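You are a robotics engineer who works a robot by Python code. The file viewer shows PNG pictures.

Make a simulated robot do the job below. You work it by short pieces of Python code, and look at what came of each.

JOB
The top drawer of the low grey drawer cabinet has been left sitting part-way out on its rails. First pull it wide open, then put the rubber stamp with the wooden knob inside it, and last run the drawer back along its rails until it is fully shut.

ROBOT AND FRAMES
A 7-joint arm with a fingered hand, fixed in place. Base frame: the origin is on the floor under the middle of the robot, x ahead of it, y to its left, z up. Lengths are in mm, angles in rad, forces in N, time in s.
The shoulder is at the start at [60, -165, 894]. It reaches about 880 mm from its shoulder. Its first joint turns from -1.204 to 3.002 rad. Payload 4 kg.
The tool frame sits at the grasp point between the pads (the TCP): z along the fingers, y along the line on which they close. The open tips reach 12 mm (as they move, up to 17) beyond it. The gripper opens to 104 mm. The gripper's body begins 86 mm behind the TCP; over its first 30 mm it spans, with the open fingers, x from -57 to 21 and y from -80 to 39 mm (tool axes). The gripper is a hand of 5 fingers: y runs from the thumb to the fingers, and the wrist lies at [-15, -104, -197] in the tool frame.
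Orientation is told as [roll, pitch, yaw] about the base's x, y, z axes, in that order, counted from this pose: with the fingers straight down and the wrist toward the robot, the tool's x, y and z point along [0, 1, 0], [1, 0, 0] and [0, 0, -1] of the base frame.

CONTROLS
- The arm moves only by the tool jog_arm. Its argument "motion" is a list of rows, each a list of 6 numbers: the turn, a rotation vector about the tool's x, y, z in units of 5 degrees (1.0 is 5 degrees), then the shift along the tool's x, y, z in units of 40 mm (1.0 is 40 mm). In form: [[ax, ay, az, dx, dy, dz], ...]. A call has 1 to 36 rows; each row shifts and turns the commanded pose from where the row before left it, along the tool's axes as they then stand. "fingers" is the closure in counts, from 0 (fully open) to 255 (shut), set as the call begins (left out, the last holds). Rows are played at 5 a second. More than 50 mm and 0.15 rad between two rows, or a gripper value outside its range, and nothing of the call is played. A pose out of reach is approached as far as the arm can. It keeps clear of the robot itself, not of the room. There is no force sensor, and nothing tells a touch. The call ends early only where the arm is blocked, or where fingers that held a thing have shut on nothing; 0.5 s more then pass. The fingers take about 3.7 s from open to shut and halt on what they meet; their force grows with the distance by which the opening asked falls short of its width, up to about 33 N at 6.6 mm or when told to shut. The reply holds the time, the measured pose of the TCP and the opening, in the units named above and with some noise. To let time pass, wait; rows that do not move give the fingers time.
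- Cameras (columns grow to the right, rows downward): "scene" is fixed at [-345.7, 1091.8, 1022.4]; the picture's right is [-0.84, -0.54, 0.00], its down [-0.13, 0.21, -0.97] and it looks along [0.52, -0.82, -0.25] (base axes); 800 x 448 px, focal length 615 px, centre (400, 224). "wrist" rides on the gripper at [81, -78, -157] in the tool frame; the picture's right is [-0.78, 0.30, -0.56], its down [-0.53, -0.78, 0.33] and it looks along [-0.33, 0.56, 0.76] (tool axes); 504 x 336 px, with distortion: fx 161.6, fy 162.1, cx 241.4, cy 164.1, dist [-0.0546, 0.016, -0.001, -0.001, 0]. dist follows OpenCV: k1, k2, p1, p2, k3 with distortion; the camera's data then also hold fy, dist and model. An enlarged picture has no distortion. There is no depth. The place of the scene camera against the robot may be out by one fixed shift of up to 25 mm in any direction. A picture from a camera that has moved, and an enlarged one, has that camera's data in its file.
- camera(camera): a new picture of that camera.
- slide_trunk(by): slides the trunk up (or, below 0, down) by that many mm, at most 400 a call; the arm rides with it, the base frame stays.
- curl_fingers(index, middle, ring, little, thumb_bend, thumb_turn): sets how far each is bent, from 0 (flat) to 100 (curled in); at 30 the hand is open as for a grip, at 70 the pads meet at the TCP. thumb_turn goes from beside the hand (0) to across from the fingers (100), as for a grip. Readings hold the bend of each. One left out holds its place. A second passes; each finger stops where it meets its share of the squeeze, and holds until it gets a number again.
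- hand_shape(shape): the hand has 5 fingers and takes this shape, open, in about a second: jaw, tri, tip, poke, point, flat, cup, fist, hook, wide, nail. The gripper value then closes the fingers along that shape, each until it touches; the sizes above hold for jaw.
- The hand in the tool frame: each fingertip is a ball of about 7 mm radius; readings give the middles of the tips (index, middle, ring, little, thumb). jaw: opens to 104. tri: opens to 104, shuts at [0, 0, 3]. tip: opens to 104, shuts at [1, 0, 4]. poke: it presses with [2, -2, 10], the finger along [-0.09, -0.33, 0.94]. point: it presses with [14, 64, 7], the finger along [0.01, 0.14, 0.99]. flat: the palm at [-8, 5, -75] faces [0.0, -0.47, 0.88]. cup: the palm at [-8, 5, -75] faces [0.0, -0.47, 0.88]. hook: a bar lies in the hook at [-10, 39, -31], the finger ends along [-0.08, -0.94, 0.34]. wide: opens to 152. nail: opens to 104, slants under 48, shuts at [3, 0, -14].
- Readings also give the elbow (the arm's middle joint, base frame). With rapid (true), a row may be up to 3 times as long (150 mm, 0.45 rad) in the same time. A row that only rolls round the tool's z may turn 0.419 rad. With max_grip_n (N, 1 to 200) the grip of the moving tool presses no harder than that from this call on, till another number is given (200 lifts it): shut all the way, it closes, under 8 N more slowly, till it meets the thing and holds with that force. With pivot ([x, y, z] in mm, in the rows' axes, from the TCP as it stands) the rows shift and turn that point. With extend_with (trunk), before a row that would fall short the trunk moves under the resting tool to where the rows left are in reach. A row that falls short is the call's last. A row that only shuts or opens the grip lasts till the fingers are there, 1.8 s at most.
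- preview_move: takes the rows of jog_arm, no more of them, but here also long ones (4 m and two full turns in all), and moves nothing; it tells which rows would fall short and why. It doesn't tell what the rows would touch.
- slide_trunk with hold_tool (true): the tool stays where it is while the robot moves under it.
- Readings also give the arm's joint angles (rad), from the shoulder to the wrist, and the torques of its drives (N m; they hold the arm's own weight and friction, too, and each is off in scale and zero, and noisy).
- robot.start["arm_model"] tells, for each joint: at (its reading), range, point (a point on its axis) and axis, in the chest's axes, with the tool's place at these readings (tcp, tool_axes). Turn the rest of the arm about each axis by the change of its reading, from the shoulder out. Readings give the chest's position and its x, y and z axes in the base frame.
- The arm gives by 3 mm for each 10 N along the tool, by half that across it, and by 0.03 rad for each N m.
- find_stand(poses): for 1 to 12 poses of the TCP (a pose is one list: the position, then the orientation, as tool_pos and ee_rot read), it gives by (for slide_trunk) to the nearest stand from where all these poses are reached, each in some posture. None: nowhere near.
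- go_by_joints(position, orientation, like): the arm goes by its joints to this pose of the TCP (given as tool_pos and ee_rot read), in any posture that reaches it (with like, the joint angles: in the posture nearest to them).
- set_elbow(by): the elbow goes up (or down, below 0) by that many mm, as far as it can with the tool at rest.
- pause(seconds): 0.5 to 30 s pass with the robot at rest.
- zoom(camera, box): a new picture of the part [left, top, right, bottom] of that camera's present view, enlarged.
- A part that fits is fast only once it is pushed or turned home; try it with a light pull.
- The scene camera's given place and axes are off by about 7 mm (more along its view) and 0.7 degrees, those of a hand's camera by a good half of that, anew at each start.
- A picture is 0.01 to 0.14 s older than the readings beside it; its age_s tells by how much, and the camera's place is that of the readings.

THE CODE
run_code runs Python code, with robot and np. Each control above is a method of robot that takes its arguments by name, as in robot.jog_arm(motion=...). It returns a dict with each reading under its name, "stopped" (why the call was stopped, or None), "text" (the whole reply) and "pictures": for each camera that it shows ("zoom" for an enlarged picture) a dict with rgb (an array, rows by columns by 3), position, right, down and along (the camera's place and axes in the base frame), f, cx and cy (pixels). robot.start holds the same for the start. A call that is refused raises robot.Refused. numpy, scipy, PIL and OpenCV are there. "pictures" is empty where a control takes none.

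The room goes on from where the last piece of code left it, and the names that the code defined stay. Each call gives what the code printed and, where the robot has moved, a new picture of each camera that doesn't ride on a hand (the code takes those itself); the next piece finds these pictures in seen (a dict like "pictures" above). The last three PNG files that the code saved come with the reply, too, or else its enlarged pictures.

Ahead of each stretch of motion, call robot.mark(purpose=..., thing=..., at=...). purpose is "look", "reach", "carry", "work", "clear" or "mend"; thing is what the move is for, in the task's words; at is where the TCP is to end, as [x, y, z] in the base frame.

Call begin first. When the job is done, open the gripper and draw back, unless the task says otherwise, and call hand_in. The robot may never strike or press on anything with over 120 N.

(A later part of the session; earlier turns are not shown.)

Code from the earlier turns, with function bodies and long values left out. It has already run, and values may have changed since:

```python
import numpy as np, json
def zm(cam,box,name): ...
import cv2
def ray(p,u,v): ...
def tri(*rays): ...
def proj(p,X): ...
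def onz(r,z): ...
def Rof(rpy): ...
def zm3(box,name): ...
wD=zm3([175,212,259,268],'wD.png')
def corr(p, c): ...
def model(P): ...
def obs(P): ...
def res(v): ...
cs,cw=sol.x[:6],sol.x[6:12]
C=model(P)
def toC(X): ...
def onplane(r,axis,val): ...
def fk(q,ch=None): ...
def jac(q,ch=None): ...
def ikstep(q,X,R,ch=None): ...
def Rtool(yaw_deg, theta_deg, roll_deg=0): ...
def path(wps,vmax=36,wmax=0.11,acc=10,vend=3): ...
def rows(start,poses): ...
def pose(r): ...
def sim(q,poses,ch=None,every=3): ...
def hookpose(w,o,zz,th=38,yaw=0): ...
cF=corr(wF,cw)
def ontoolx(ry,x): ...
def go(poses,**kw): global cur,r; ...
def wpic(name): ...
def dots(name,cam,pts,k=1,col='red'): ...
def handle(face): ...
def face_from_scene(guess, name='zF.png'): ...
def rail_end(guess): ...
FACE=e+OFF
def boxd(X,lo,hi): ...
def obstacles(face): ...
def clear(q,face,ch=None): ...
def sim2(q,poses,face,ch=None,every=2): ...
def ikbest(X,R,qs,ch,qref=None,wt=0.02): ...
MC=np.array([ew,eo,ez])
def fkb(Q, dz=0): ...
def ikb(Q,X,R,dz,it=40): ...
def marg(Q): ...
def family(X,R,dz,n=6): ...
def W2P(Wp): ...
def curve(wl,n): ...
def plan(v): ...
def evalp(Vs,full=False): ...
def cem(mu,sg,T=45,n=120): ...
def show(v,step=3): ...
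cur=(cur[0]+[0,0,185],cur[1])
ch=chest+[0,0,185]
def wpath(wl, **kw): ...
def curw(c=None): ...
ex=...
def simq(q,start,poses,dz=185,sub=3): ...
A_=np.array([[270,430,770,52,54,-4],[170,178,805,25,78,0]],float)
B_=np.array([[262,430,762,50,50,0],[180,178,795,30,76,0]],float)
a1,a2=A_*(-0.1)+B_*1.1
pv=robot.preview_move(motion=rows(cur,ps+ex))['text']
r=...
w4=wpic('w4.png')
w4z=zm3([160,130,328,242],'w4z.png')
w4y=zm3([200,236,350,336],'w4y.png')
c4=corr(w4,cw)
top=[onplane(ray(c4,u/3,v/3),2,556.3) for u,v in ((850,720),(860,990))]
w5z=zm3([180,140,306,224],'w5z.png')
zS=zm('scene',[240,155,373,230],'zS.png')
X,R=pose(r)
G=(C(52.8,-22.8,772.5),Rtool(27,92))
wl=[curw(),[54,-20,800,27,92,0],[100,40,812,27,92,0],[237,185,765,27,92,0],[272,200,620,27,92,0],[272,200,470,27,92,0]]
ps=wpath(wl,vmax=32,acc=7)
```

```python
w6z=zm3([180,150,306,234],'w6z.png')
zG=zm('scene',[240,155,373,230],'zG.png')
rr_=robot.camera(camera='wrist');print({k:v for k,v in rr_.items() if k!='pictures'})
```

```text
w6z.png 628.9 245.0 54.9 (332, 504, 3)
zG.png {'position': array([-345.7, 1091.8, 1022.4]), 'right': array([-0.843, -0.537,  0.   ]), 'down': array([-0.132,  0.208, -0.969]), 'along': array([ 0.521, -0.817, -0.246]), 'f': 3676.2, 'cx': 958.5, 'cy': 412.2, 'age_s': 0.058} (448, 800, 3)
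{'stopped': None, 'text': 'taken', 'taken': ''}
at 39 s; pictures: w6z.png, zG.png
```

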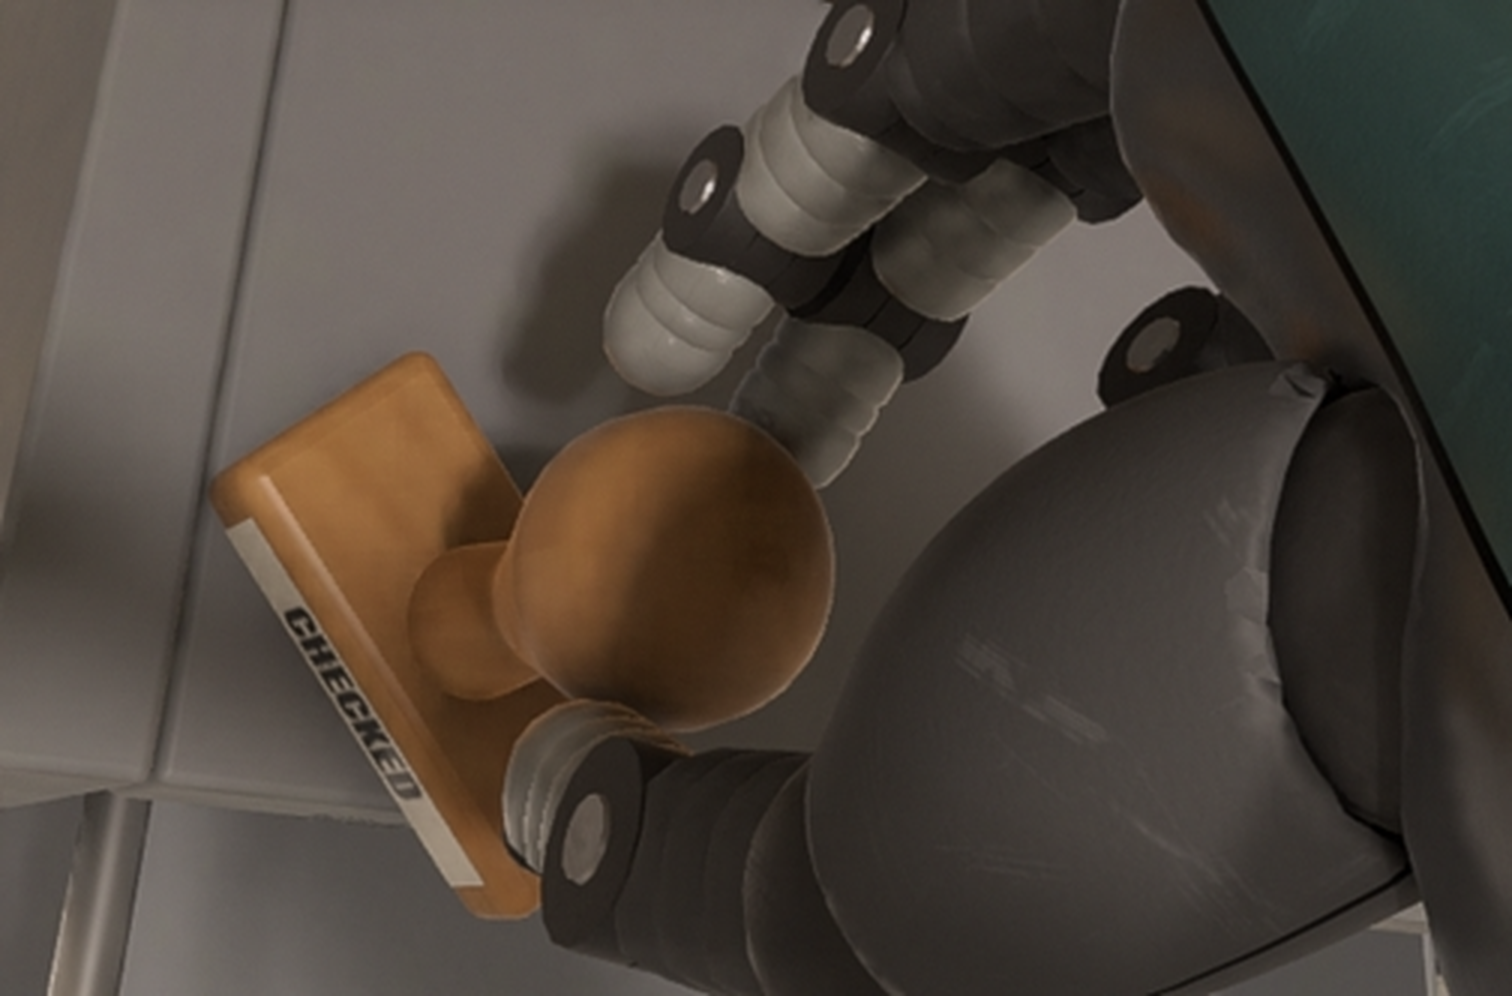

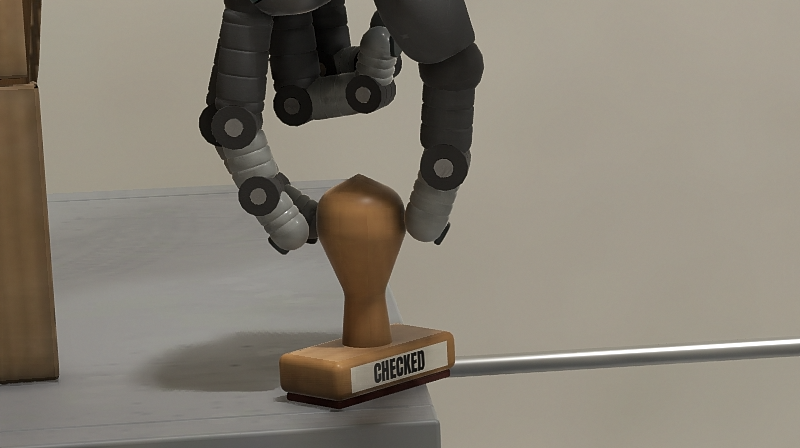

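```python
r=robot.pause(seconds=0.6);print(r['text'])
w6z=zm3([180,150,306,234],'w6z.png')
zG=zm('scene',[240,155,373,230],'zG.png')
Xg,Rg=pose(r)
```

```text
time_s: 39.8
tool_pos: [516.0, 110.4, 773.6]
ee_rot: [-0.001, 0.032, 0.474]
grip_width: 22.5
shape: tri
bend: [62.0, 62.0, 96.0, 97.0, 59.0, 100.0]
fingertips: [[9.3, 16.8, 3.9], [-8.0, 16.7, 3.1], [-25.1, -6.3, -56.8], [-35.9, -8.2, -63.0], [0.4, -21.8, 3.0]]
joint angles: [1.306, 0.347, -1.576, 1.791, -2.372, 1.211, -2.056]
joint torques: [16.72, 0.36, 7.93, 2.55, -0.6, -0.27, 0.08]
elbow: [375.9, -261.8, 992.0]
trunk travel left (down, up): [-574.0, 336.0]
chest position: [3.7, -1.4, 1079.6]
chest axes: [[1.0, 0.0, -0.0029], [0.0, 1.0, 0.0013], [0.0029, -0.0013, 1.0]]
w6z.png 628.9 245.0 54.9 (332, 504, 3)
zG.png {'position': array([-345.7, 1091.8, 1022.4]), 'right': array([-0.843, -0.537,  0.   ]), 'down': array([-0.132,  0.208, -0.969]), 'along': array([ 0.521, -0.817, -0.246]), 'f': 3676.2, 'cx': 958.5, 'cy': 412.2, 'age_s': 0.06} (448, 800, 3)
at 40 s; pictures: scene, w6z.png, zG.png
```

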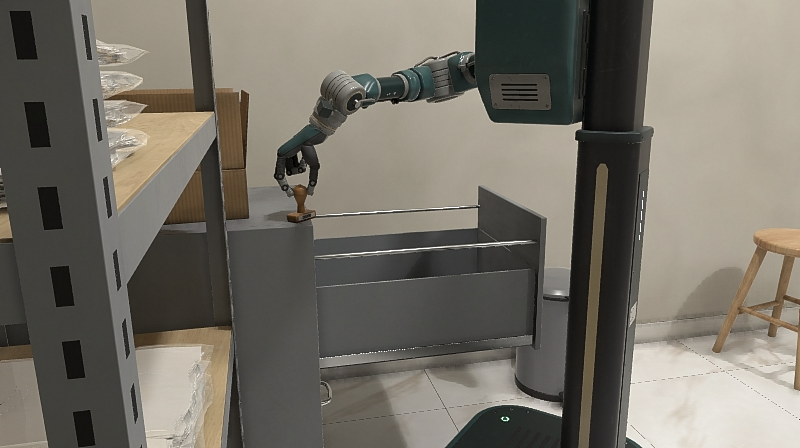

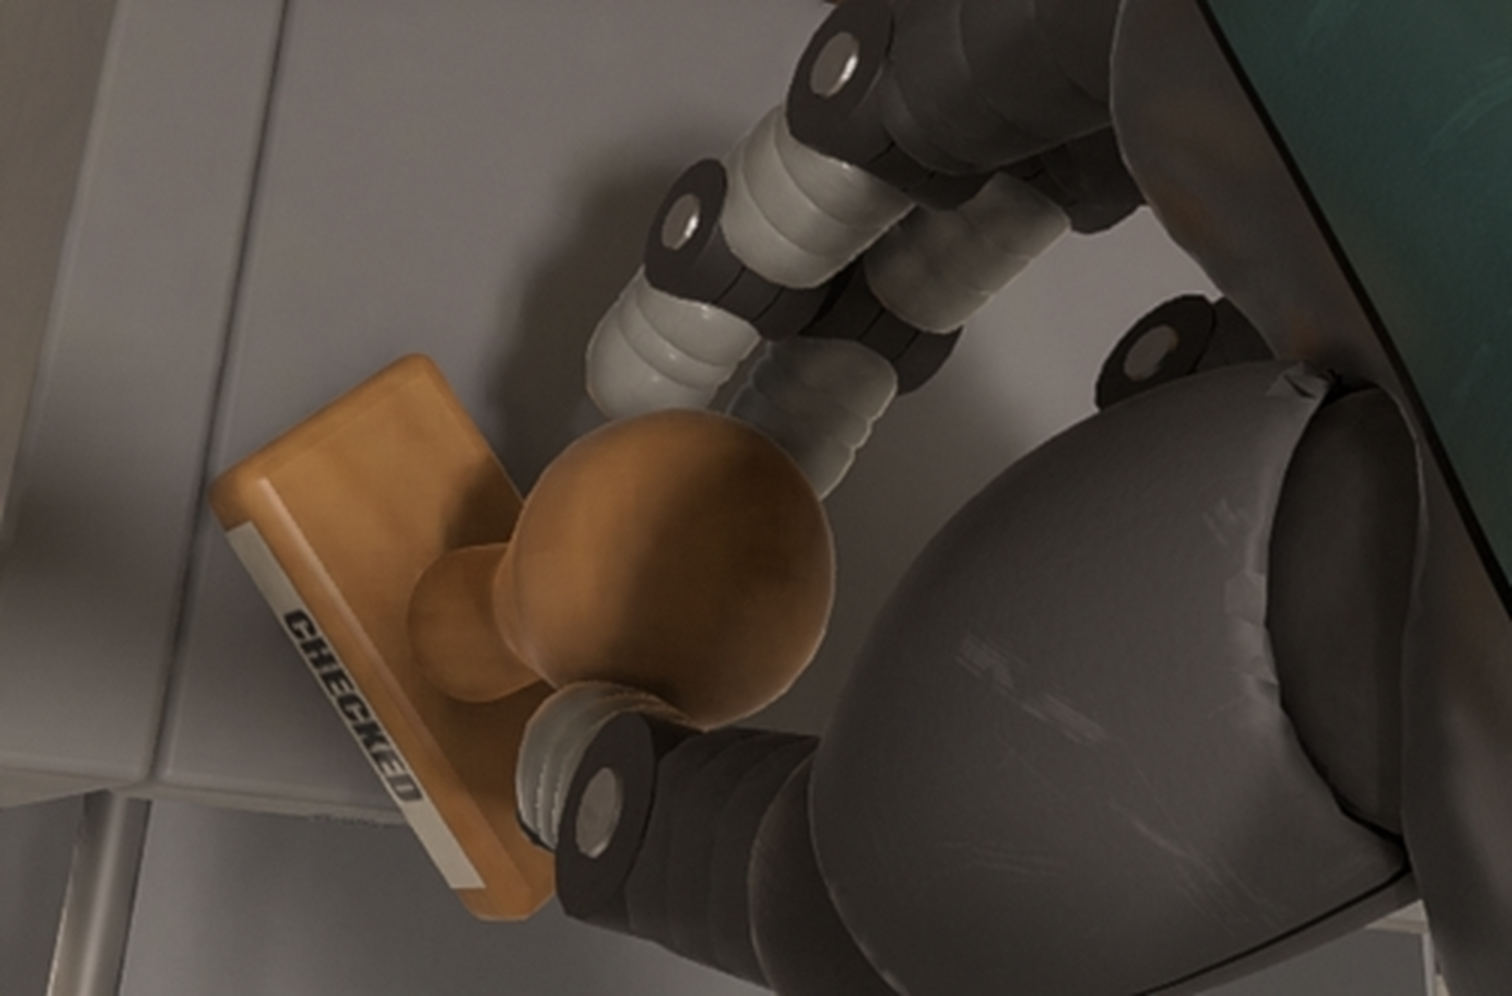

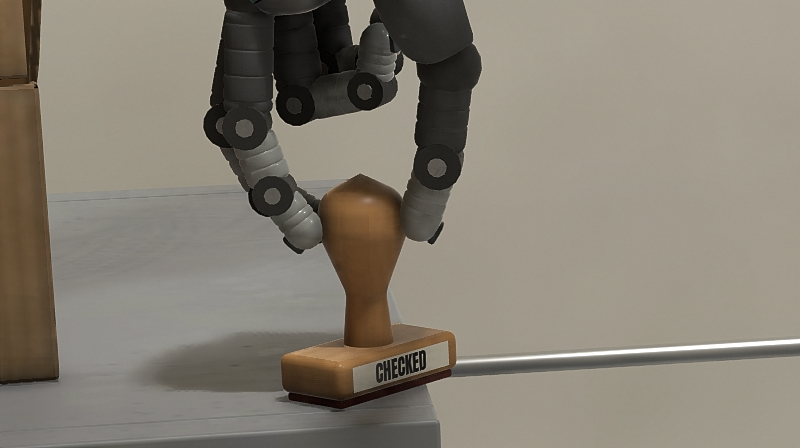

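```python
robot.mark(purpose='carry',thing='rubber stamp, into the top drawer',at=[float(a) for a in C(272,200,434).round()])
wl=[curw(),[54,-20,800,27,92,0],[100,40,812,27,92,0],[237,185,765,27,92,0],[272,200,620,27,92,0],[272,200,462,27,92,0]]
ps=wpath(wl,vmax=32,acc=7)
go(ps)
w7=wpic('w7.png')
w7z=zm3([180,150,306,234],'w7z.png')
w7y=zm3([60,60,420,300],'w7y.png')
```

```text
time_s: 45.5
tool_pos: [514.1, -202.3, 462.9]
ee_rot: [0.002, 0.034, 0.475]
grip_width: 21.0
shape: tri
bend: [63.0, 63.0, 100.0, 100.0, 60.0, 100.0]
fingertips: [[8.7, 16.0, 4.1], [-8.0, 16.7, 3.1], [-24.9, -4.4, -64.7], [-37.2, -6.1, -70.1], [0.4, -21.8, 3.0]]
joint angles: [0.782, 0.752, -1.656, 1.215, -2.48, 0.23, -2.515]
joint torques: [13.6, 7.15, 5.71, 2.04, -0.11, -0.53, 0.13]
elbow: [242.8, -381.9, 890.7]
joints allow a turn about the tool's z of: [0.349, 0.0]
trunk travel left (down, up): [-574.0, 336.0]
chest position: [1.8, -2.1, 1078.4]
chest axes: [[1.0, 0.0, -0.0024], [0.0, 1.0, 0.0029], [0.0024, -0.0029, 1.0]]
stopped None | cmd [272. 200. 462.] meas [270.4 199.6 462.9] rot err [-0.001  0.002 -0.004]
w7z.png 628.9 245.0 54.9 (332, 504, 3)
w7y.png 213.3 252.9 143.4 (332, 504, 3)
at 45 s; pictures: scene, w7.png, w7z.png, w7y.png
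```

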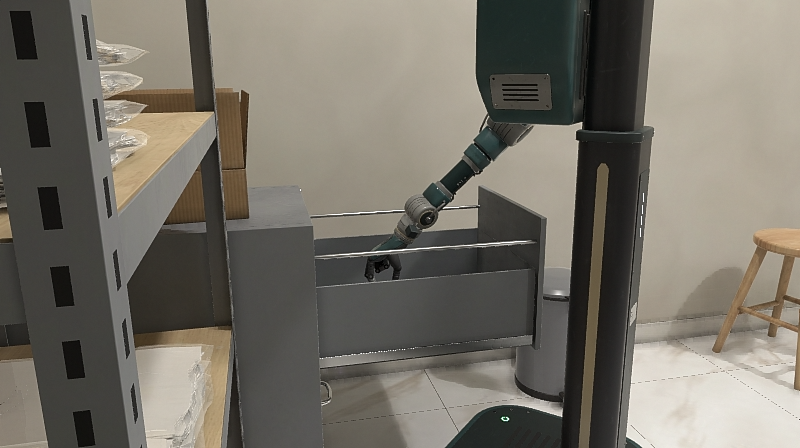

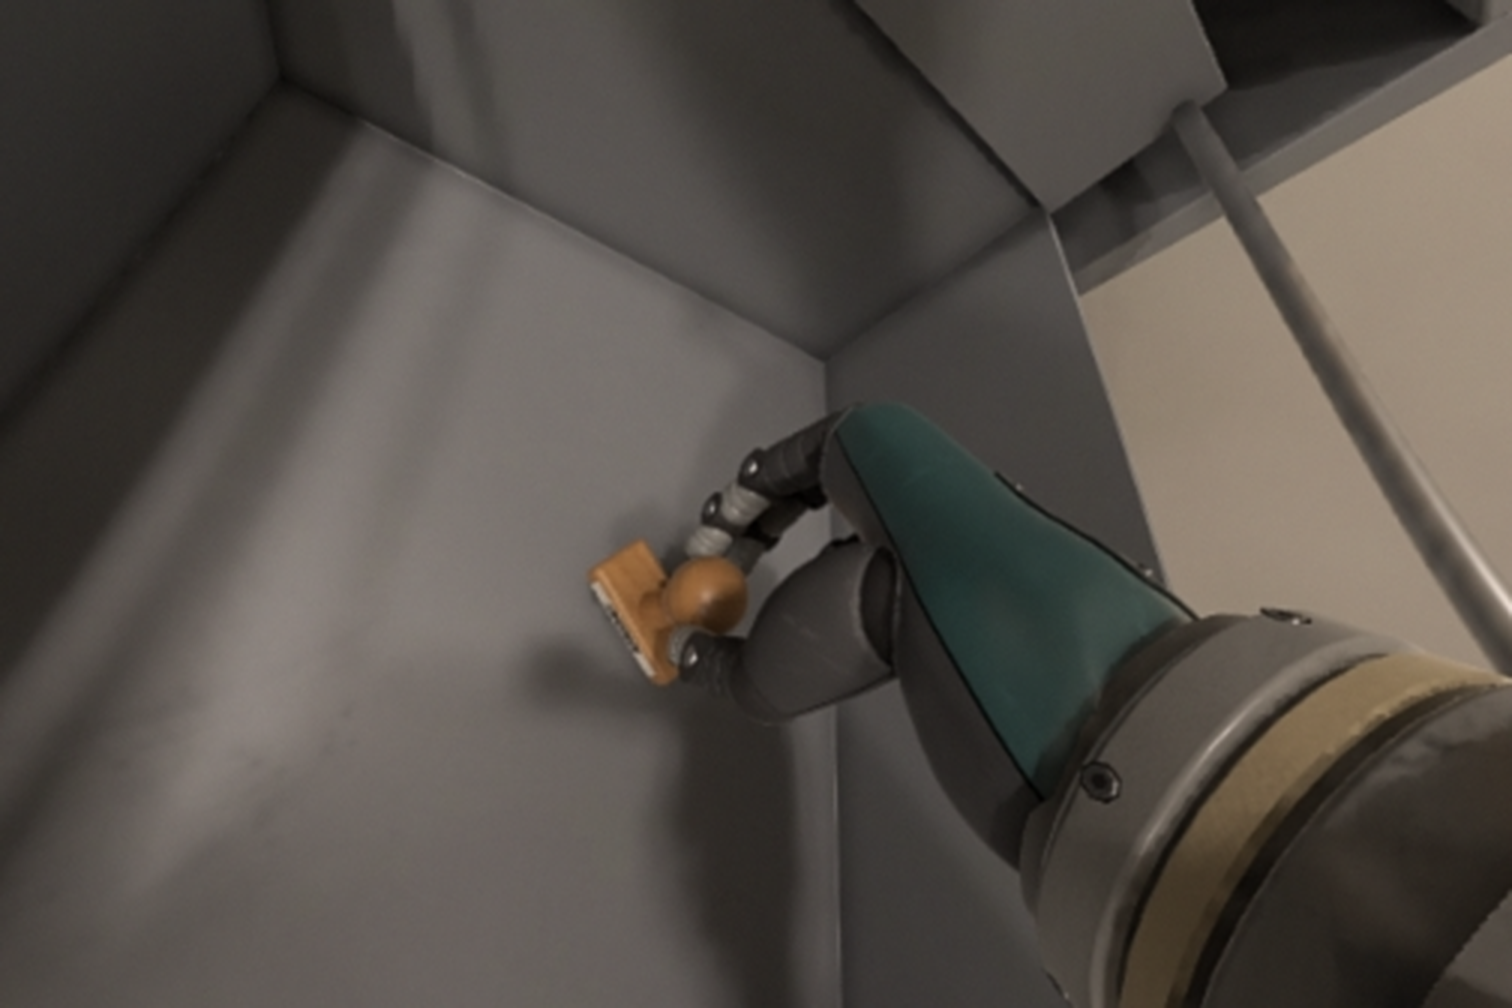

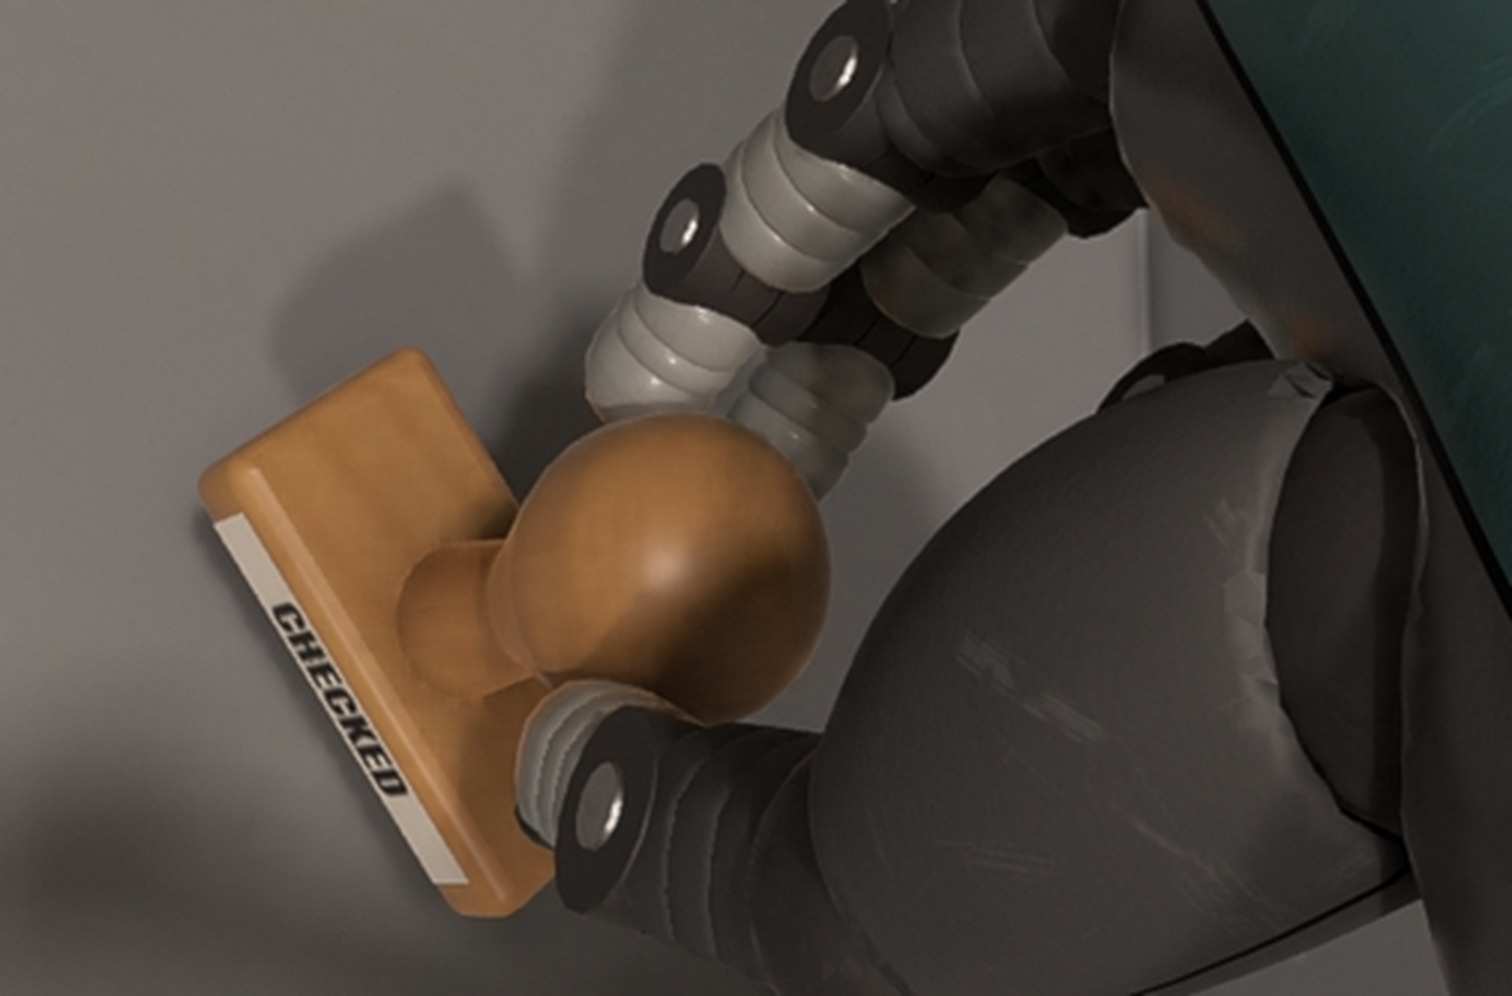

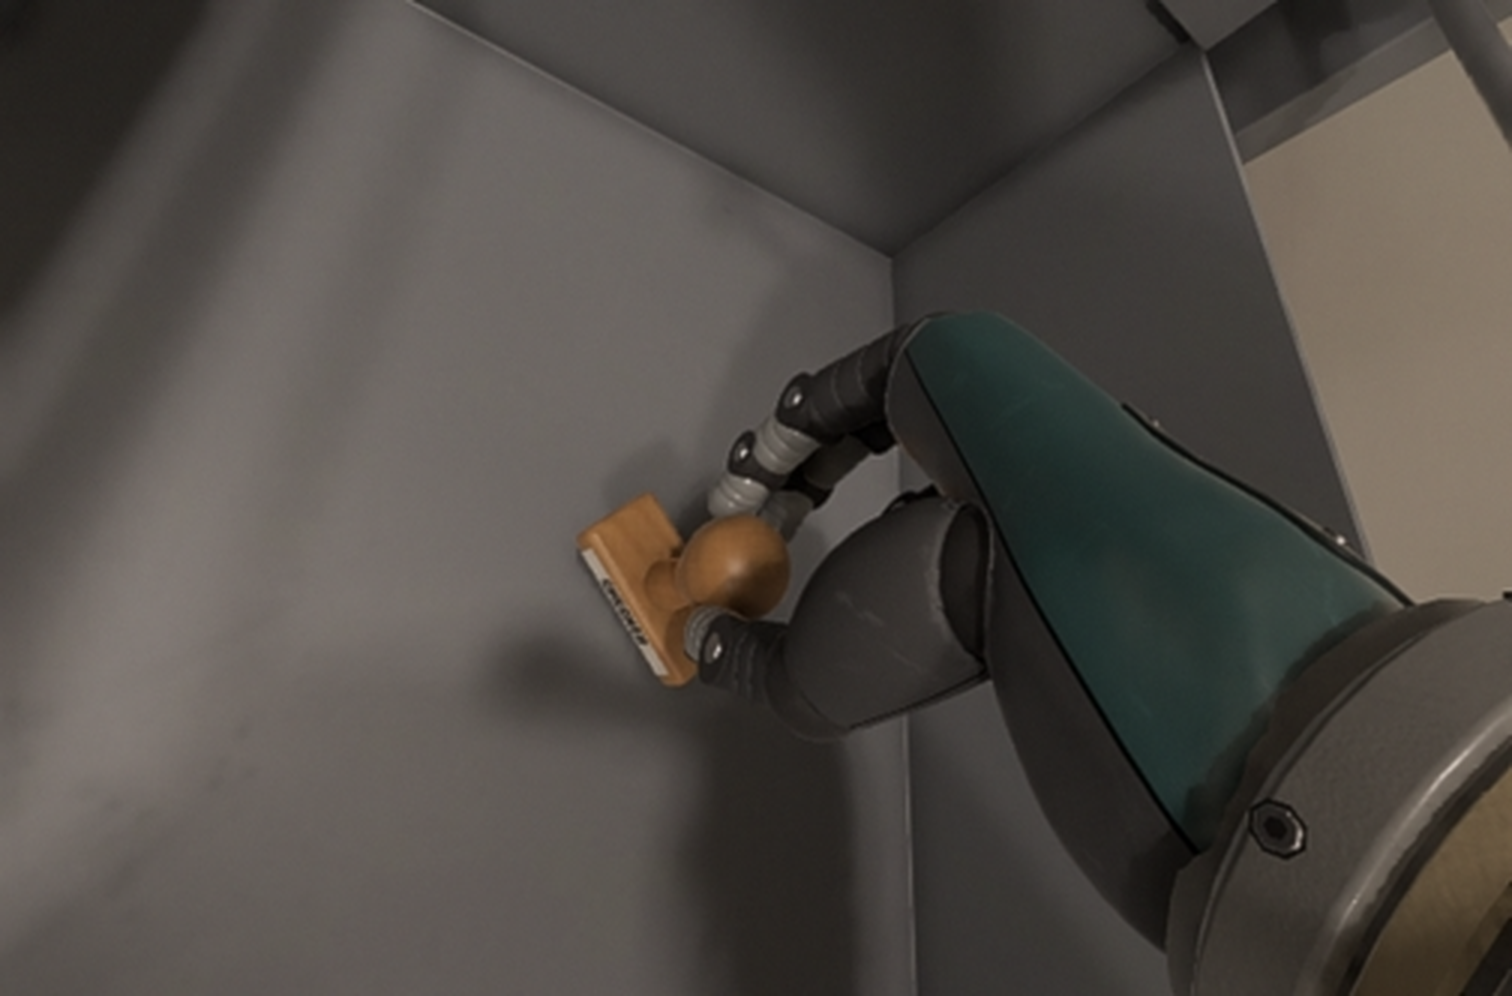

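```python
c7=corr(w7,cw);c7y=corr(w7y,cw);c4y=corr(w4y,cw)
print('cam',toC(c7['position']))
for zf_ in (360,364,368,372):
    f=lambda c,u,v:onplane(ray(c,u/3,v/3),2,zf_).round(1)[:2]
    print(zf_,'near corner',f(c7,281,76),'near edge',f(c7,0,418),'far corner',f(c7,826,361),f(c7y,892,258),'far edge',f(c7y,914,990),'| high view far edge',f(c4y,518,60),f(c4y,497,990),'| start view',f(cF,822,163),f(cF,762,0))
print('far top',[onplane(ray(c7y,u/3,v/3),0,433).round(1) for u,v in ((1201,52),(1366,555))],[onplane(ray(c4y,u/3,v/3),2,556.3).round(1) for u,v in ((819,5),(863,990),(827,5),(873,990))])
print('near top',[onplane(ray(corr(wD,cw),u/3,v/3),2,556.3).round(1) for u,v in ((460,2),(483,2))])
wN=zm3([50,0,176,84],'wN.png')
zBt=zm('scene',[330,320,463,395],'zBt.png');dots('zBt.png',corr(zBt,cs),[C(35,100,360),C(35,200,360)])
```

```text
cam [173.29  242.411 622.476]
360 near corner [ 32.5 -55.5] near edge [ 32.7 166.6] far corner [441.  -60.8] [439.  -58.4] far edge [438.2 351.4] | high view far edge [438.5  61.8] [442.4 393.4] | start view [437.7  59.9] [437.6   2. ]
364 near corner [ 34.6 -50.9] near edge [ 34.8 167.7] far corner [436.9 -56.2] [434.9 -53.9] far edge [434.2 349.8] | high view far edge [435.5  61.7] [439.4 391.1] | start view [434.5  59.6] [434.3   2. ]
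368 near corner [ 36.7 -46.4] near edge [ 37.  168.9] far corner [432.8 -51.6] [430.9 -49.3] far edge [430.2 348.1] | high view far edge [432.5  61.5] [436.4 388.9] | start view [431.2  59.3] [431.   2.]
372 near corner [ 38.9 -41.9] near edge [ 39.1 170.1] far corner [428.7 -47. ] [426.8 -44.7] far edge [426.1 346.5] | high view far edge [429.5  61.3] [433.4 386.7] | start view [427.9  59.1] [427.8   2. ]
far top [array([433. , -41.5, 561.1]), array([433., 187., 561.])] [array([437.4,  29.8, 556.3]), array([438. , 312.6, 556.3]), array([441.9,  29.6, 556.3]), array([442.5, 313.5, 556.3])]
near top [array([ 36.5,  22.7, 556.3]), array([ 41. ,  24.3, 556.3])]
wN.png 600.0 746.1 633.2 (332, 504, 3)
zBt.png {'position': array([-345.7, 1091.8, 1022.4]), 'right': array([-0.843, -0.537,  0.   ]), 'down': array([-0.132,  0.208, -0.969]), 'along': array([ 0.521, -0.817, -0.246]), 'f': 3676.2, 'cx': 420.9, 'cy': -573.4, 'age_s': 0.061} (448, 800, 3)
at 45 s; pictures: wN.png, zBt.png
```

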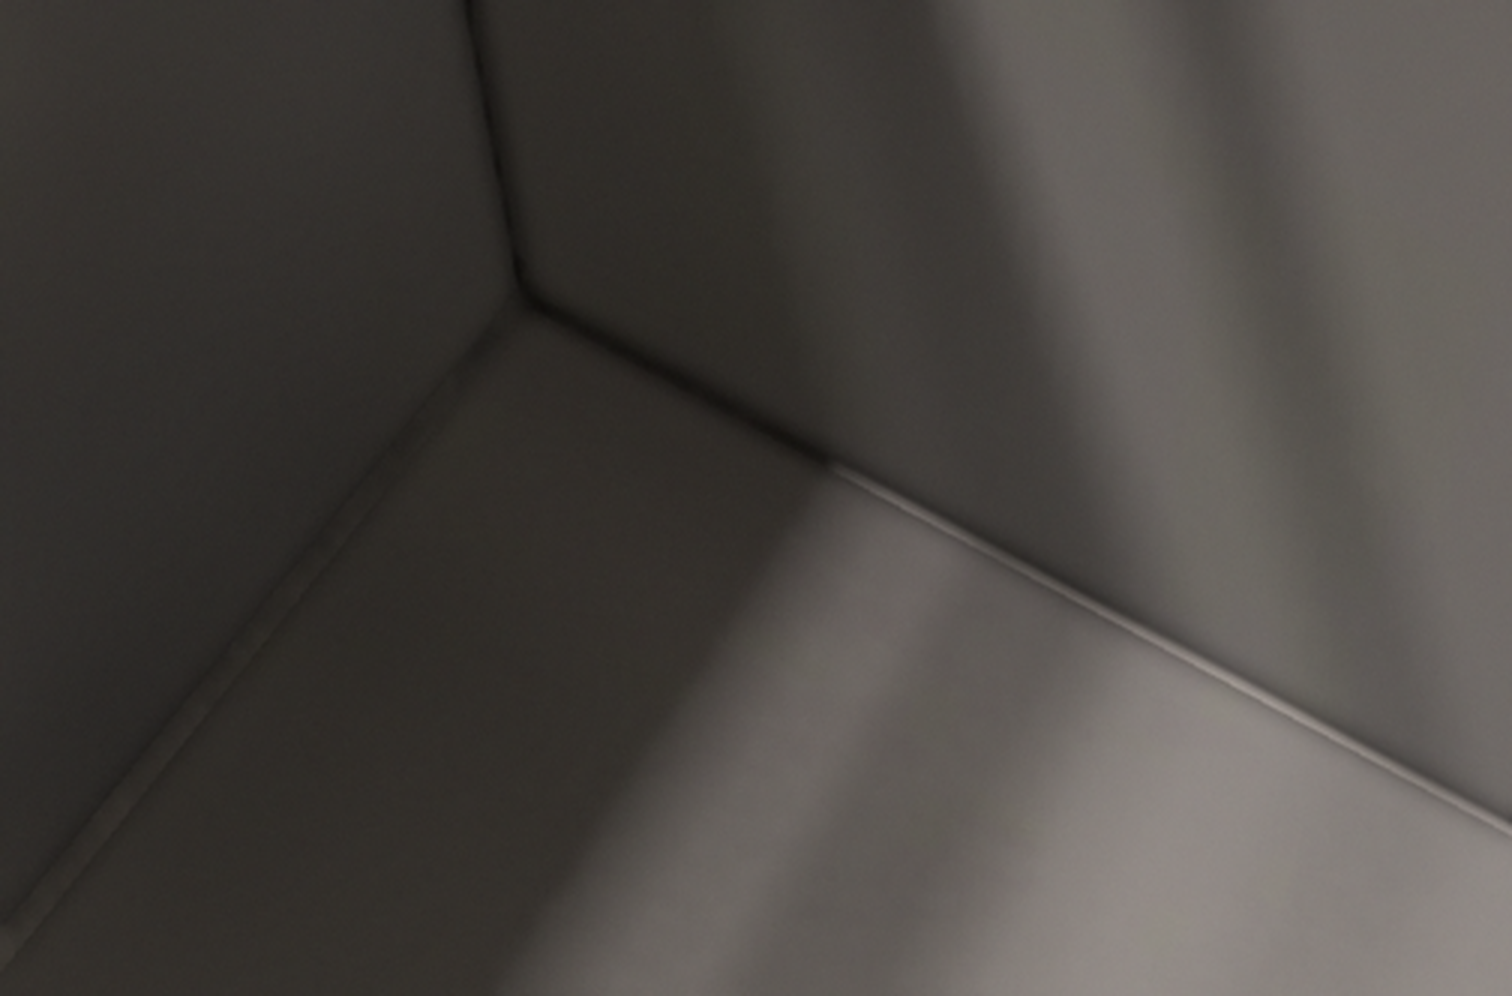

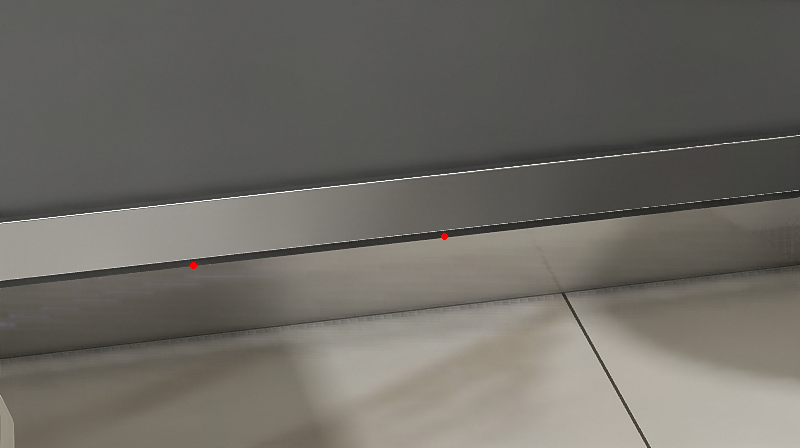

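```python
ps=[(C(272,200,zz),Rtool(27,92)) for zz in (455,446,439,434.5,432,431)]
go(ps)
w8z=zm3([180,150,306,234],'w8z.png')
def shift(a,b,box):
    A=cv2.cvtColor(a['rgb'],cv2.COLOR_RGB2LAB)[...,2].astype(np.float32);B=cv2.cvtColor(b['rgb'],cv2.COLOR_RGB2LAB)[...,2].astype(np.float32)
    A=cv2.resize(A,None,fx=3,fy=3,interpolation=cv2.INTER_CUBIC);B=cv2.resize(B,None,fx=3,fy=3,interpolation=cv2.INTER_CUBIC)
    l,t,rr,bb=box;m=cv2.matchTemplate(B[t-50:bb+50,l-50:rr+50],A[t:bb,l:rr],cv2.TM_CCOEFF_NORMED);i=np.unravel_index(m.argmax(),m.shape);return i[1]-50,i[0]-50
BX=((170,420,290,560),(350,320,470,420),(400,830,520,940),(720,420,860,700))
print([shift(w7z,w8z,b) for b in BX],[shift(w7z,w6z,b) for b in BX])
```

```text
time_s: 47.0
tool_pos: [513.2, -202.5, 433.2]
ee_rot: [0.002, 0.034, 0.475]
grip_width: 21.0
shape: tri
bend: [63.0, 63.0, 100.0, 100.0, 60.0, 100.0]
fingertips: [[8.7, 16.0, 4.1], [-8.0, 16.7, 3.1], [-24.9, -4.4, -64.7], [-37.2, -6.1, -70.1], [0.4, -21.8, 3.0]]
joint angles: [0.752, 0.679, -1.679, 1.08, -2.464, 0.157, -2.525]
joint torques: [12.38, 6.57, 4.27, 1.87, -0.03, -0.49, 0.0]
elbow: [249.1, -362.0, 875.1]
joints allow a turn about the tool's z of: [0.349, 0.0]
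trunk travel left (down, up): [-574.0, 336.0]
chest position: [1.5, -1.9, 1078.4]
chest axes: [[1.0, 0.0, -0.0022], [0.0, 1.0, 0.0027], [0.0022, -0.0027, 1.0]]
stopped None | cmd [272. 200. 431.] meas [269.9 200.3 433.2] rot err [-0.001  0.002 -0.004]
w8z.png 628.9 245.0 54.9 (332, 504, 3)
[(10, 8), (9, 8), (14, 6), (1, -2)] [(10, 7), (9, 6), (16, 4), (5, 5)]
at 47 s; pictures: scene, w8z.png
```

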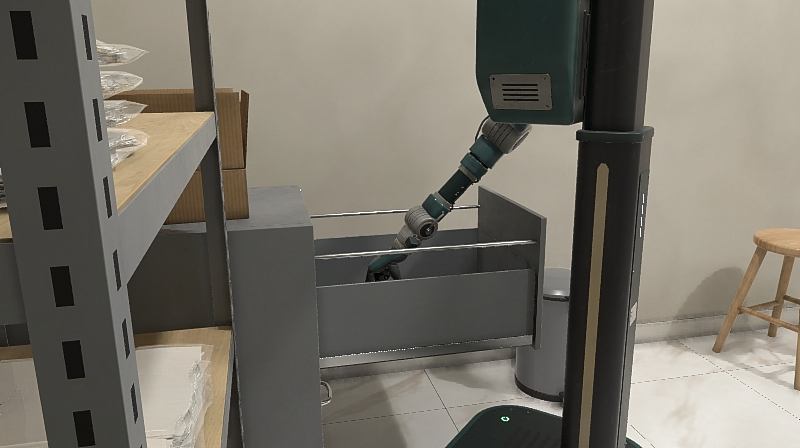

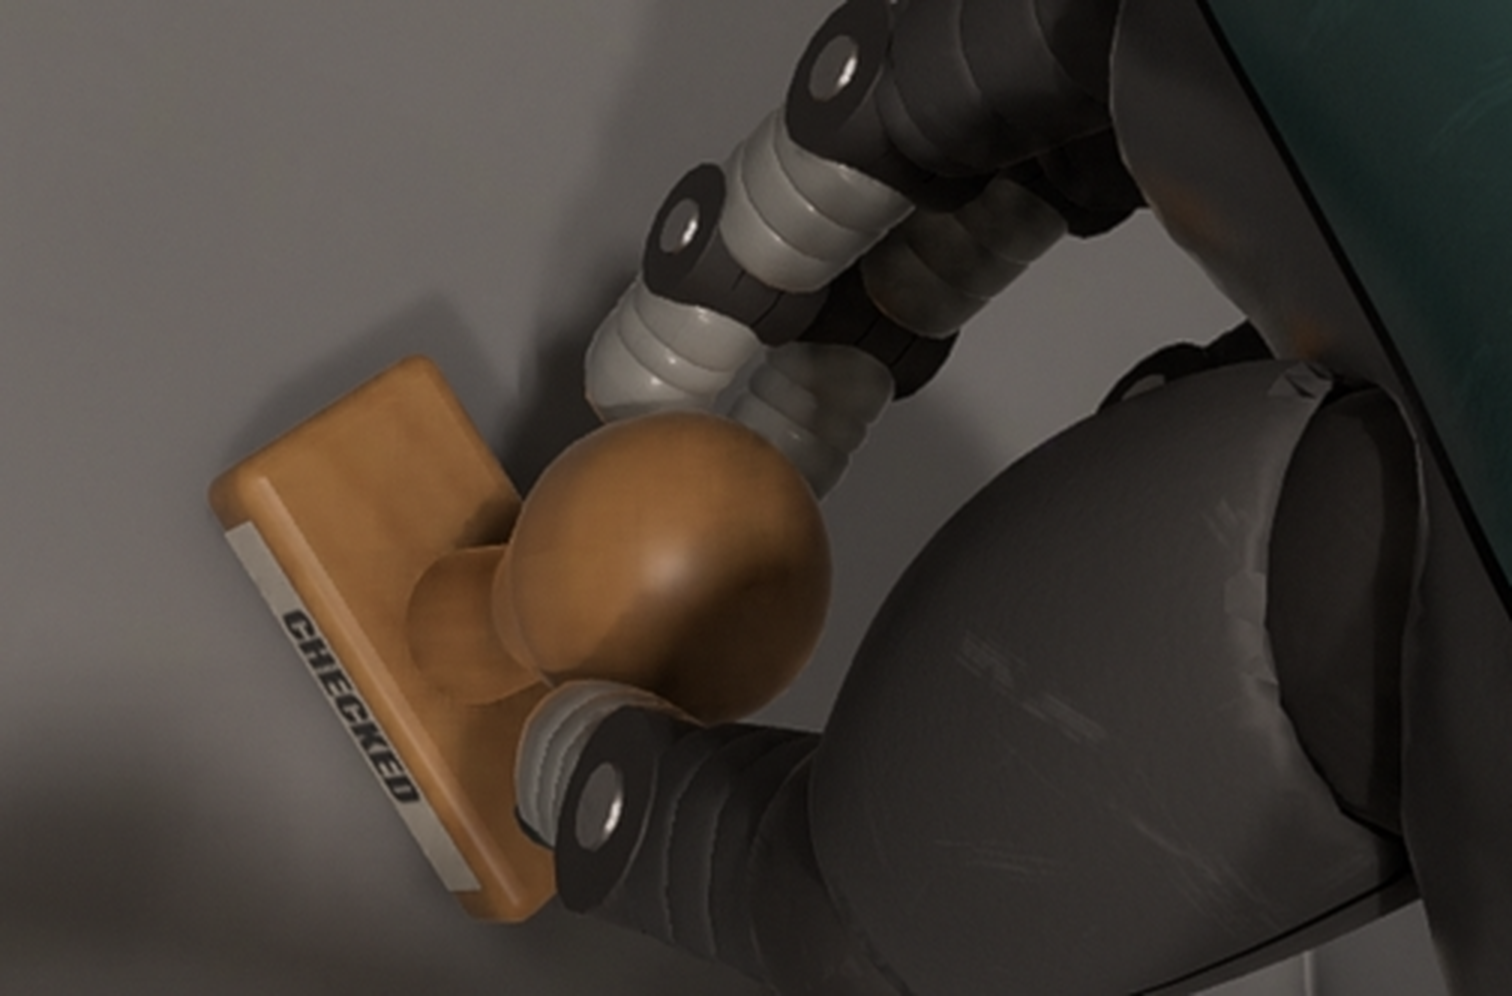

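```python
qn=np.array(r['joint angles']);st=curw()
V=dict(dz=(185,0.01,185,185),tg=(90,.01,90,90),rg=(0,.01,0,0),
 c1w=(240,30,150,380),c1o=(350,30,220,470),c1z=(740,20,620,850),c1h=(35,8,-40,70),c1t=(85,8,20,100),c1r=(-5,8,-40,40),
 c2z=(738,8,720,800),c2h=(22,8,-40,70),c2t=(50,6,20,100),
 uw=(280,25,215,300),uz=(630,10,615,655),uh=(38,5,30,55),ut=(48,4,35,52),ur=(5,6,-15,15))
vn=list(V);v0,vs,vl,vh=np.array([V[n] for n in vn],float).T
TIP=np.array([0,41,4.3])
def plan(v):
    g=dict(zip(vn,v));G=lambda p:[g[p+k] for k in 'wozhtr'];ou=[g['uh'],g['ut'],g['ur']]
    t=MC@(Rtool(*ou)@TIP);U=np.array([g['uw'],FACE+4,g['uz']])-t
    Cc=[st,st+[0,3,50,0,0,0],G('c1'),[U[0],U[1]+18,g['c2z'],g['c2h'],g['c2t'],g['ur']],list(U+[0,22,0])+ou]
    return Cc,[Cc[-1],list(U-[0,FACE,0])+ou]
NS=(60,20)
SPH=np.array([[-15,-70,-158,48],[-15,-40,-120,45],[-15,-12,-102,42],[-15,15,-85,40],[83,-82,-165,32],[0,45,-40,16],[-30,20,-45,15],[0,41,2,12],[-35,10,-50,15],[0,-42,0,12],[0,-35,-50,16]],float)
vb=cem(v0,vs,T=35);show(vb,4)
Cc,Dd=plan(vb)
ps=wpath(Cc,vmax=32,wmax=0.09,acc=7);pD=path([ps[-1],W2P(np.array(Dd[-1]))],vmax=26)
Q=simq(qn,cur,ps+pD);print(len(ps),np.abs(np.diff(Q,axis=0)).max(0).round(2),marg(Q).min())
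print(robot.preview_move(motion=rows(cur,ps+pD[-1:]))['text'])
```

```text
gens 75 best 9.691803763486355
{'dz': 185, 'tg': 90, 'rg': 0, 'c1w': 232, 'c1o': 470, 'c1z': 731, 'c1h': 30, 'c1t': 75, 'c1r': 2, 'c2z': 737, 'c2h': 36, 'c2t': 61, 'uw': 251, 'uz': 655, 'uh': 41, 'ut': 52, 'ur': 7}
0 [272. 200. 442.  27.  92.   0.] [ 0.78  0.7  -1.7   1.11 -2.44  0.17 -2.53] 0.42 (85.0, 92.0)
4 [272. 203. 485.  27.  92.   0.] [ 0.82  0.8  -1.67  1.3  -2.46  0.27 -2.51] 0.4 (97.0, 93.0)
8 [270. 214. 523.  27.  92.   0.] [ 0.84  0.91 -1.64  1.46 -2.48  0.33 -2.5 ] 0.38 (105.0, 95.0)
12 [266. 234. 562.  27.  91.   0.] [ 0.86  1.03 -1.62  1.63 -2.5   0.38 -2.48] 0.36 (114.0, 100.0)
16 [260. 262. 600.  27.  89.   0.] [ 0.86  1.17 -1.6   1.79 -2.52  0.38 -2.47] 0.35 (121.0, 114.0)
20 [253. 296. 637.  28.  87.   0.] [ 0.86  1.33 -1.59  1.93 -2.53  0.34 -2.47] 0.33 (124.0, 131.0)
24 [246. 334. 669.  28.  85.   1.] [ 0.86  1.5  -1.6   2.04 -2.53  0.26 -2.49] 0.34 (125.0, 124.0)
28 [240. 375. 697.  28.  82.   1.] [ 0.83  1.66 -1.61  2.12 -2.47  0.13 -2.57] 0.39 (134.0, 99.0)
32 [235. 416. 717.  29.  79.   1.] [ 0.67  1.81 -1.53  2.14 -2.41 -0.07 -2.66] 0.35 (147.0, 62.0)
36 [233. 456. 729.  29.  76.   2.] [ 0.61  1.91 -1.57  2.11 -2.45 -0.28 -2.65] 0.35 (160.0, 34.0)
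40 [234. 499. 733.  30.  73.   3.] [ 0.56  1.96 -1.63  2.02 -2.5  -0.53 -2.64] 0.36 (176.0, 24.0)
44 [242. 554. 736.  33.  68.   5.] [ 0.52  1.95 -1.72  1.8  -2.57 -0.87 -2.6 ] 0.29 (207.0, 50.0)
48 [249. 594. 737.  35.  63.   7.] [ 0.51  1.89 -1.79  1.59 -2.59 -1.16 -2.59] 0.27 (236.0, 59.0)
52 [249. 600. 727.  38.  58.   7.] [ 0.52  1.81 -1.85  1.48 -2.57 -1.29 -2.63] 0.3 (235.0, 54.0)
56 [249. 602. 680.  40.  55.   7.] [ 0.51  1.61 -1.96  1.28 -2.47 -1.44 -2.72] 0.28 (217.0, 19.0)
60 [249. 574. 633.  41.  52.   7.] [ 0.49  1.44 -1.99  1.15 -2.4  -1.49 -2.77] 0.23 
64 [249. 461. 633.  41.  52.   7.] [ 0.64  1.44 -1.91  1.4  -2.45 -1.15 -2.76] 0.25 
68 [249. 349. 633.  41.  52.   7.] [ 0.74  1.34 -1.83  1.53 -2.42 -0.87 -2.76] 0.24 
72 [249. 236. 633.  41.  52.   7.] [ 0.82  1.16 -1.76  1.53 -2.35 -0.65 -2.77] 0.23 
76 [249. 123. 633.  41.  52.   7.] [ 0.89  0.93 -1.71  1.41 -2.3  -0.48 -2.77] 0.23 
27 [0.11 0.13 0.08 0.16 0.06 0.21 0.08] 0.22513167920351007
every row is in reach
fingertips at the last pose, as now bent (base frame): [[616.0, -55.0, 642.0], [629.0, -67.0, 641.0], [602.0, -124.0, 680.0], [608.0, -136.0, 682.0], [600.0, -82.0, 618.0]]
at 47 s; pictures: scene
```

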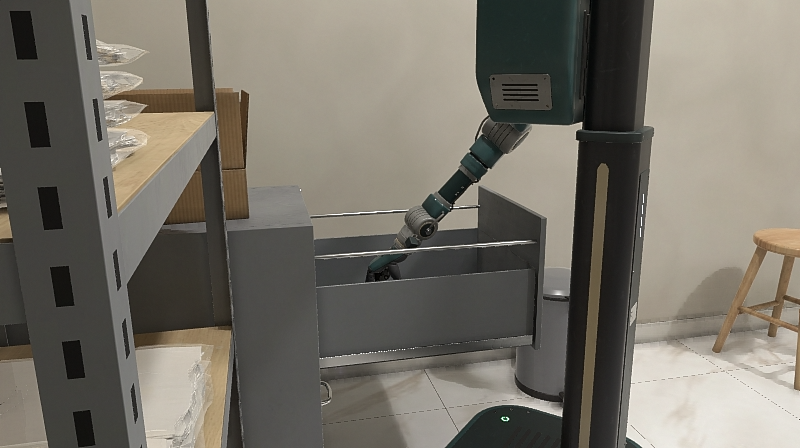

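```python
robot.mark(purpose='clear',thing='rubber stamp',at=[float(a) for a in C(272,203,485).round()])
go([cur],fingers=100)
w9z=zm3([160,130,328,242],'w9z.png')
v2=vb.copy()
for k_,a in dict(uz=648,ut=47,uh=43,ur=5,uw=250,c1z=736,c2z=742,c2t=59).items():v2[vn.index(k_)]=a
Cc,Dd=plan(v2)
ps=wpath(Cc,vmax=32,wmax=0.09,acc=7);pD=path([ps[-1],W2P(np.array(Dd[-1]))],vmax=26)
Q=simq(np.array(r['joint angles']),cur,ps+pD);print(len(ps),np.abs(np.diff(Q,axis=0)).max(0).round(2),marg(Q).min())
for i in range(0,len(ps),2):print(curw(ps[i]).round(),Q[i+1].round(2),clear(Q[i+1],FACE,ch))
print(robot.preview_move(motion=rows(cur,ps+pD[-1:]))['text'])
print([toC(ps[-1][0]+ps[-1][1]@t).round() for t in r['fingertips']])
```

```text
time_s: 48.6
tool_pos: [514.9, -202.2, 432.3]
ee_rot: [0.002, 0.034, 0.475]
grip_width: 63.0
shape: tri
bend: [46.0, 46.0, 95.0, 97.0, 46.0, 99.0]
fingertips: [[9.5, 37.4, 4.3], [-8.0, 38.5, 3.5], [-24.7, -6.6, -56.2], [-36.7, -7.9, -62.3], [0.8, -40.5, 2.8]]
joint angles: [0.752, 0.677, -1.682, 1.075, -2.463, 0.154, -2.527]
joint torques: [13.75, 6.51, 4.86, 2.05, 0.03, -0.53, 0.08]
elbow: [249.1, -362.0, 875.1]
joints allow a turn about the tool's z of: [0.349, 0.0]
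trunk travel left (down, up): [-574.0, 336.0]
chest position: [1.7, -2.0, 1078.4]
chest axes: [[1.0, 0.0, -0.0023], [0.0, 1.0, 0.0028], [0.0023, -0.0028, 1.0]]
stopped None | cmd [272. 200. 431.] meas [270.9 198.9 432.3] rot err [-0.001  0.002 -0.004]
w9z.png 468.5 243.4 99.9 (332, 504, 3)
28 [0.18 0.13 0.12 0.15 0.13 0.2  0.14] 0.18357584912432845
[272. 200. 436.  27.  92.   0.] [ 0.78  0.68 -1.71  1.08 -2.44  0.15 -2.53] (84, 'fore', 'front')
[272. 202. 467.  27.  92.   0.] [ 0.8   0.76 -1.67  1.22 -2.46  0.23 -2.52] (91, 'fing', 'sideF')
[270. 213. 522.  27.  92.   0.] [ 0.85  0.91 -1.64  1.46 -2.48  0.33 -2.5 ] (93, 'palm', 'rodF')
[264. 242. 576.  27.  90.   0.] [ 0.87  1.08 -1.62  1.69 -2.5   0.38 -2.48] (97, 'fing', 'rodF')
[256. 280. 624.  28.  88.   0.] [ 0.88  1.26 -1.6   1.88 -2.51  0.37 -2.47] (108, 'fing', 'rodF')
[248. 325. 666.  28.  86.   1.] [ 0.88  1.46 -1.61  2.03 -2.5   0.29 -2.5 ] (123, 'fing', 'rodF')
[240. 375. 701.  28.  82.   1.] [ 0.85  1.67 -1.61  2.12 -2.38  0.14 -2.66] (98, 'thumb', 'front')
[234. 430. 727.  29.  78.   1.] [ 0.5   1.87 -1.41  2.14 -2.27 -0.17 -2.78] (52, 'thumb', 'front')
[234. 490. 737.  30.  73.   2.] [ 0.41  1.97 -1.51  2.05 -2.36 -0.52 -2.75] (26, 'thumb', 'front')
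[242. 551. 740.  33.  67.   4.] [ 0.36  1.96 -1.63  1.83 -2.45 -0.9  -2.71] (38, 'fing', 'front')
[249. 596. 742.  36.  59.   5.] [ 0.36  1.86 -1.74  1.56 -2.48 -1.27 -2.7 ] (49, 'fing', 'front')
[249. 599. 692.  40.  52.   5.] [ 0.36  1.62 -1.83  1.3  -2.42 -1.49 -2.78] (11, 'fing', 'front')
[249. 600. 648.  42.  48.   5.] [ 0.31  1.44 -1.87  1.08 -2.36 -1.62 -2.8 ] (1, 'fing', 'front')
[249. 600. 626.  43.  47.   5.] [ 0.28  1.34 -1.88  0.94 -2.33 -1.69 -2.79] (1, 'fing', 'front')
every row is in reach
fingertips at the last pose, as now bent (base frame): [[628.0, -43.0, 648.0], [641.0, -54.0, 648.0], [603.0, -121.0, 659.0], [608.0, -133.0, 662.0], [593.0, -89.0, 595.0]]
[array([240., 570., 646.]), array([258., 569., 646.]), array([277., 643., 658.]), array([289., 648., 661.]), array([247., 628., 594.])]
at 49 s; pictures: scene, w9z.png
```

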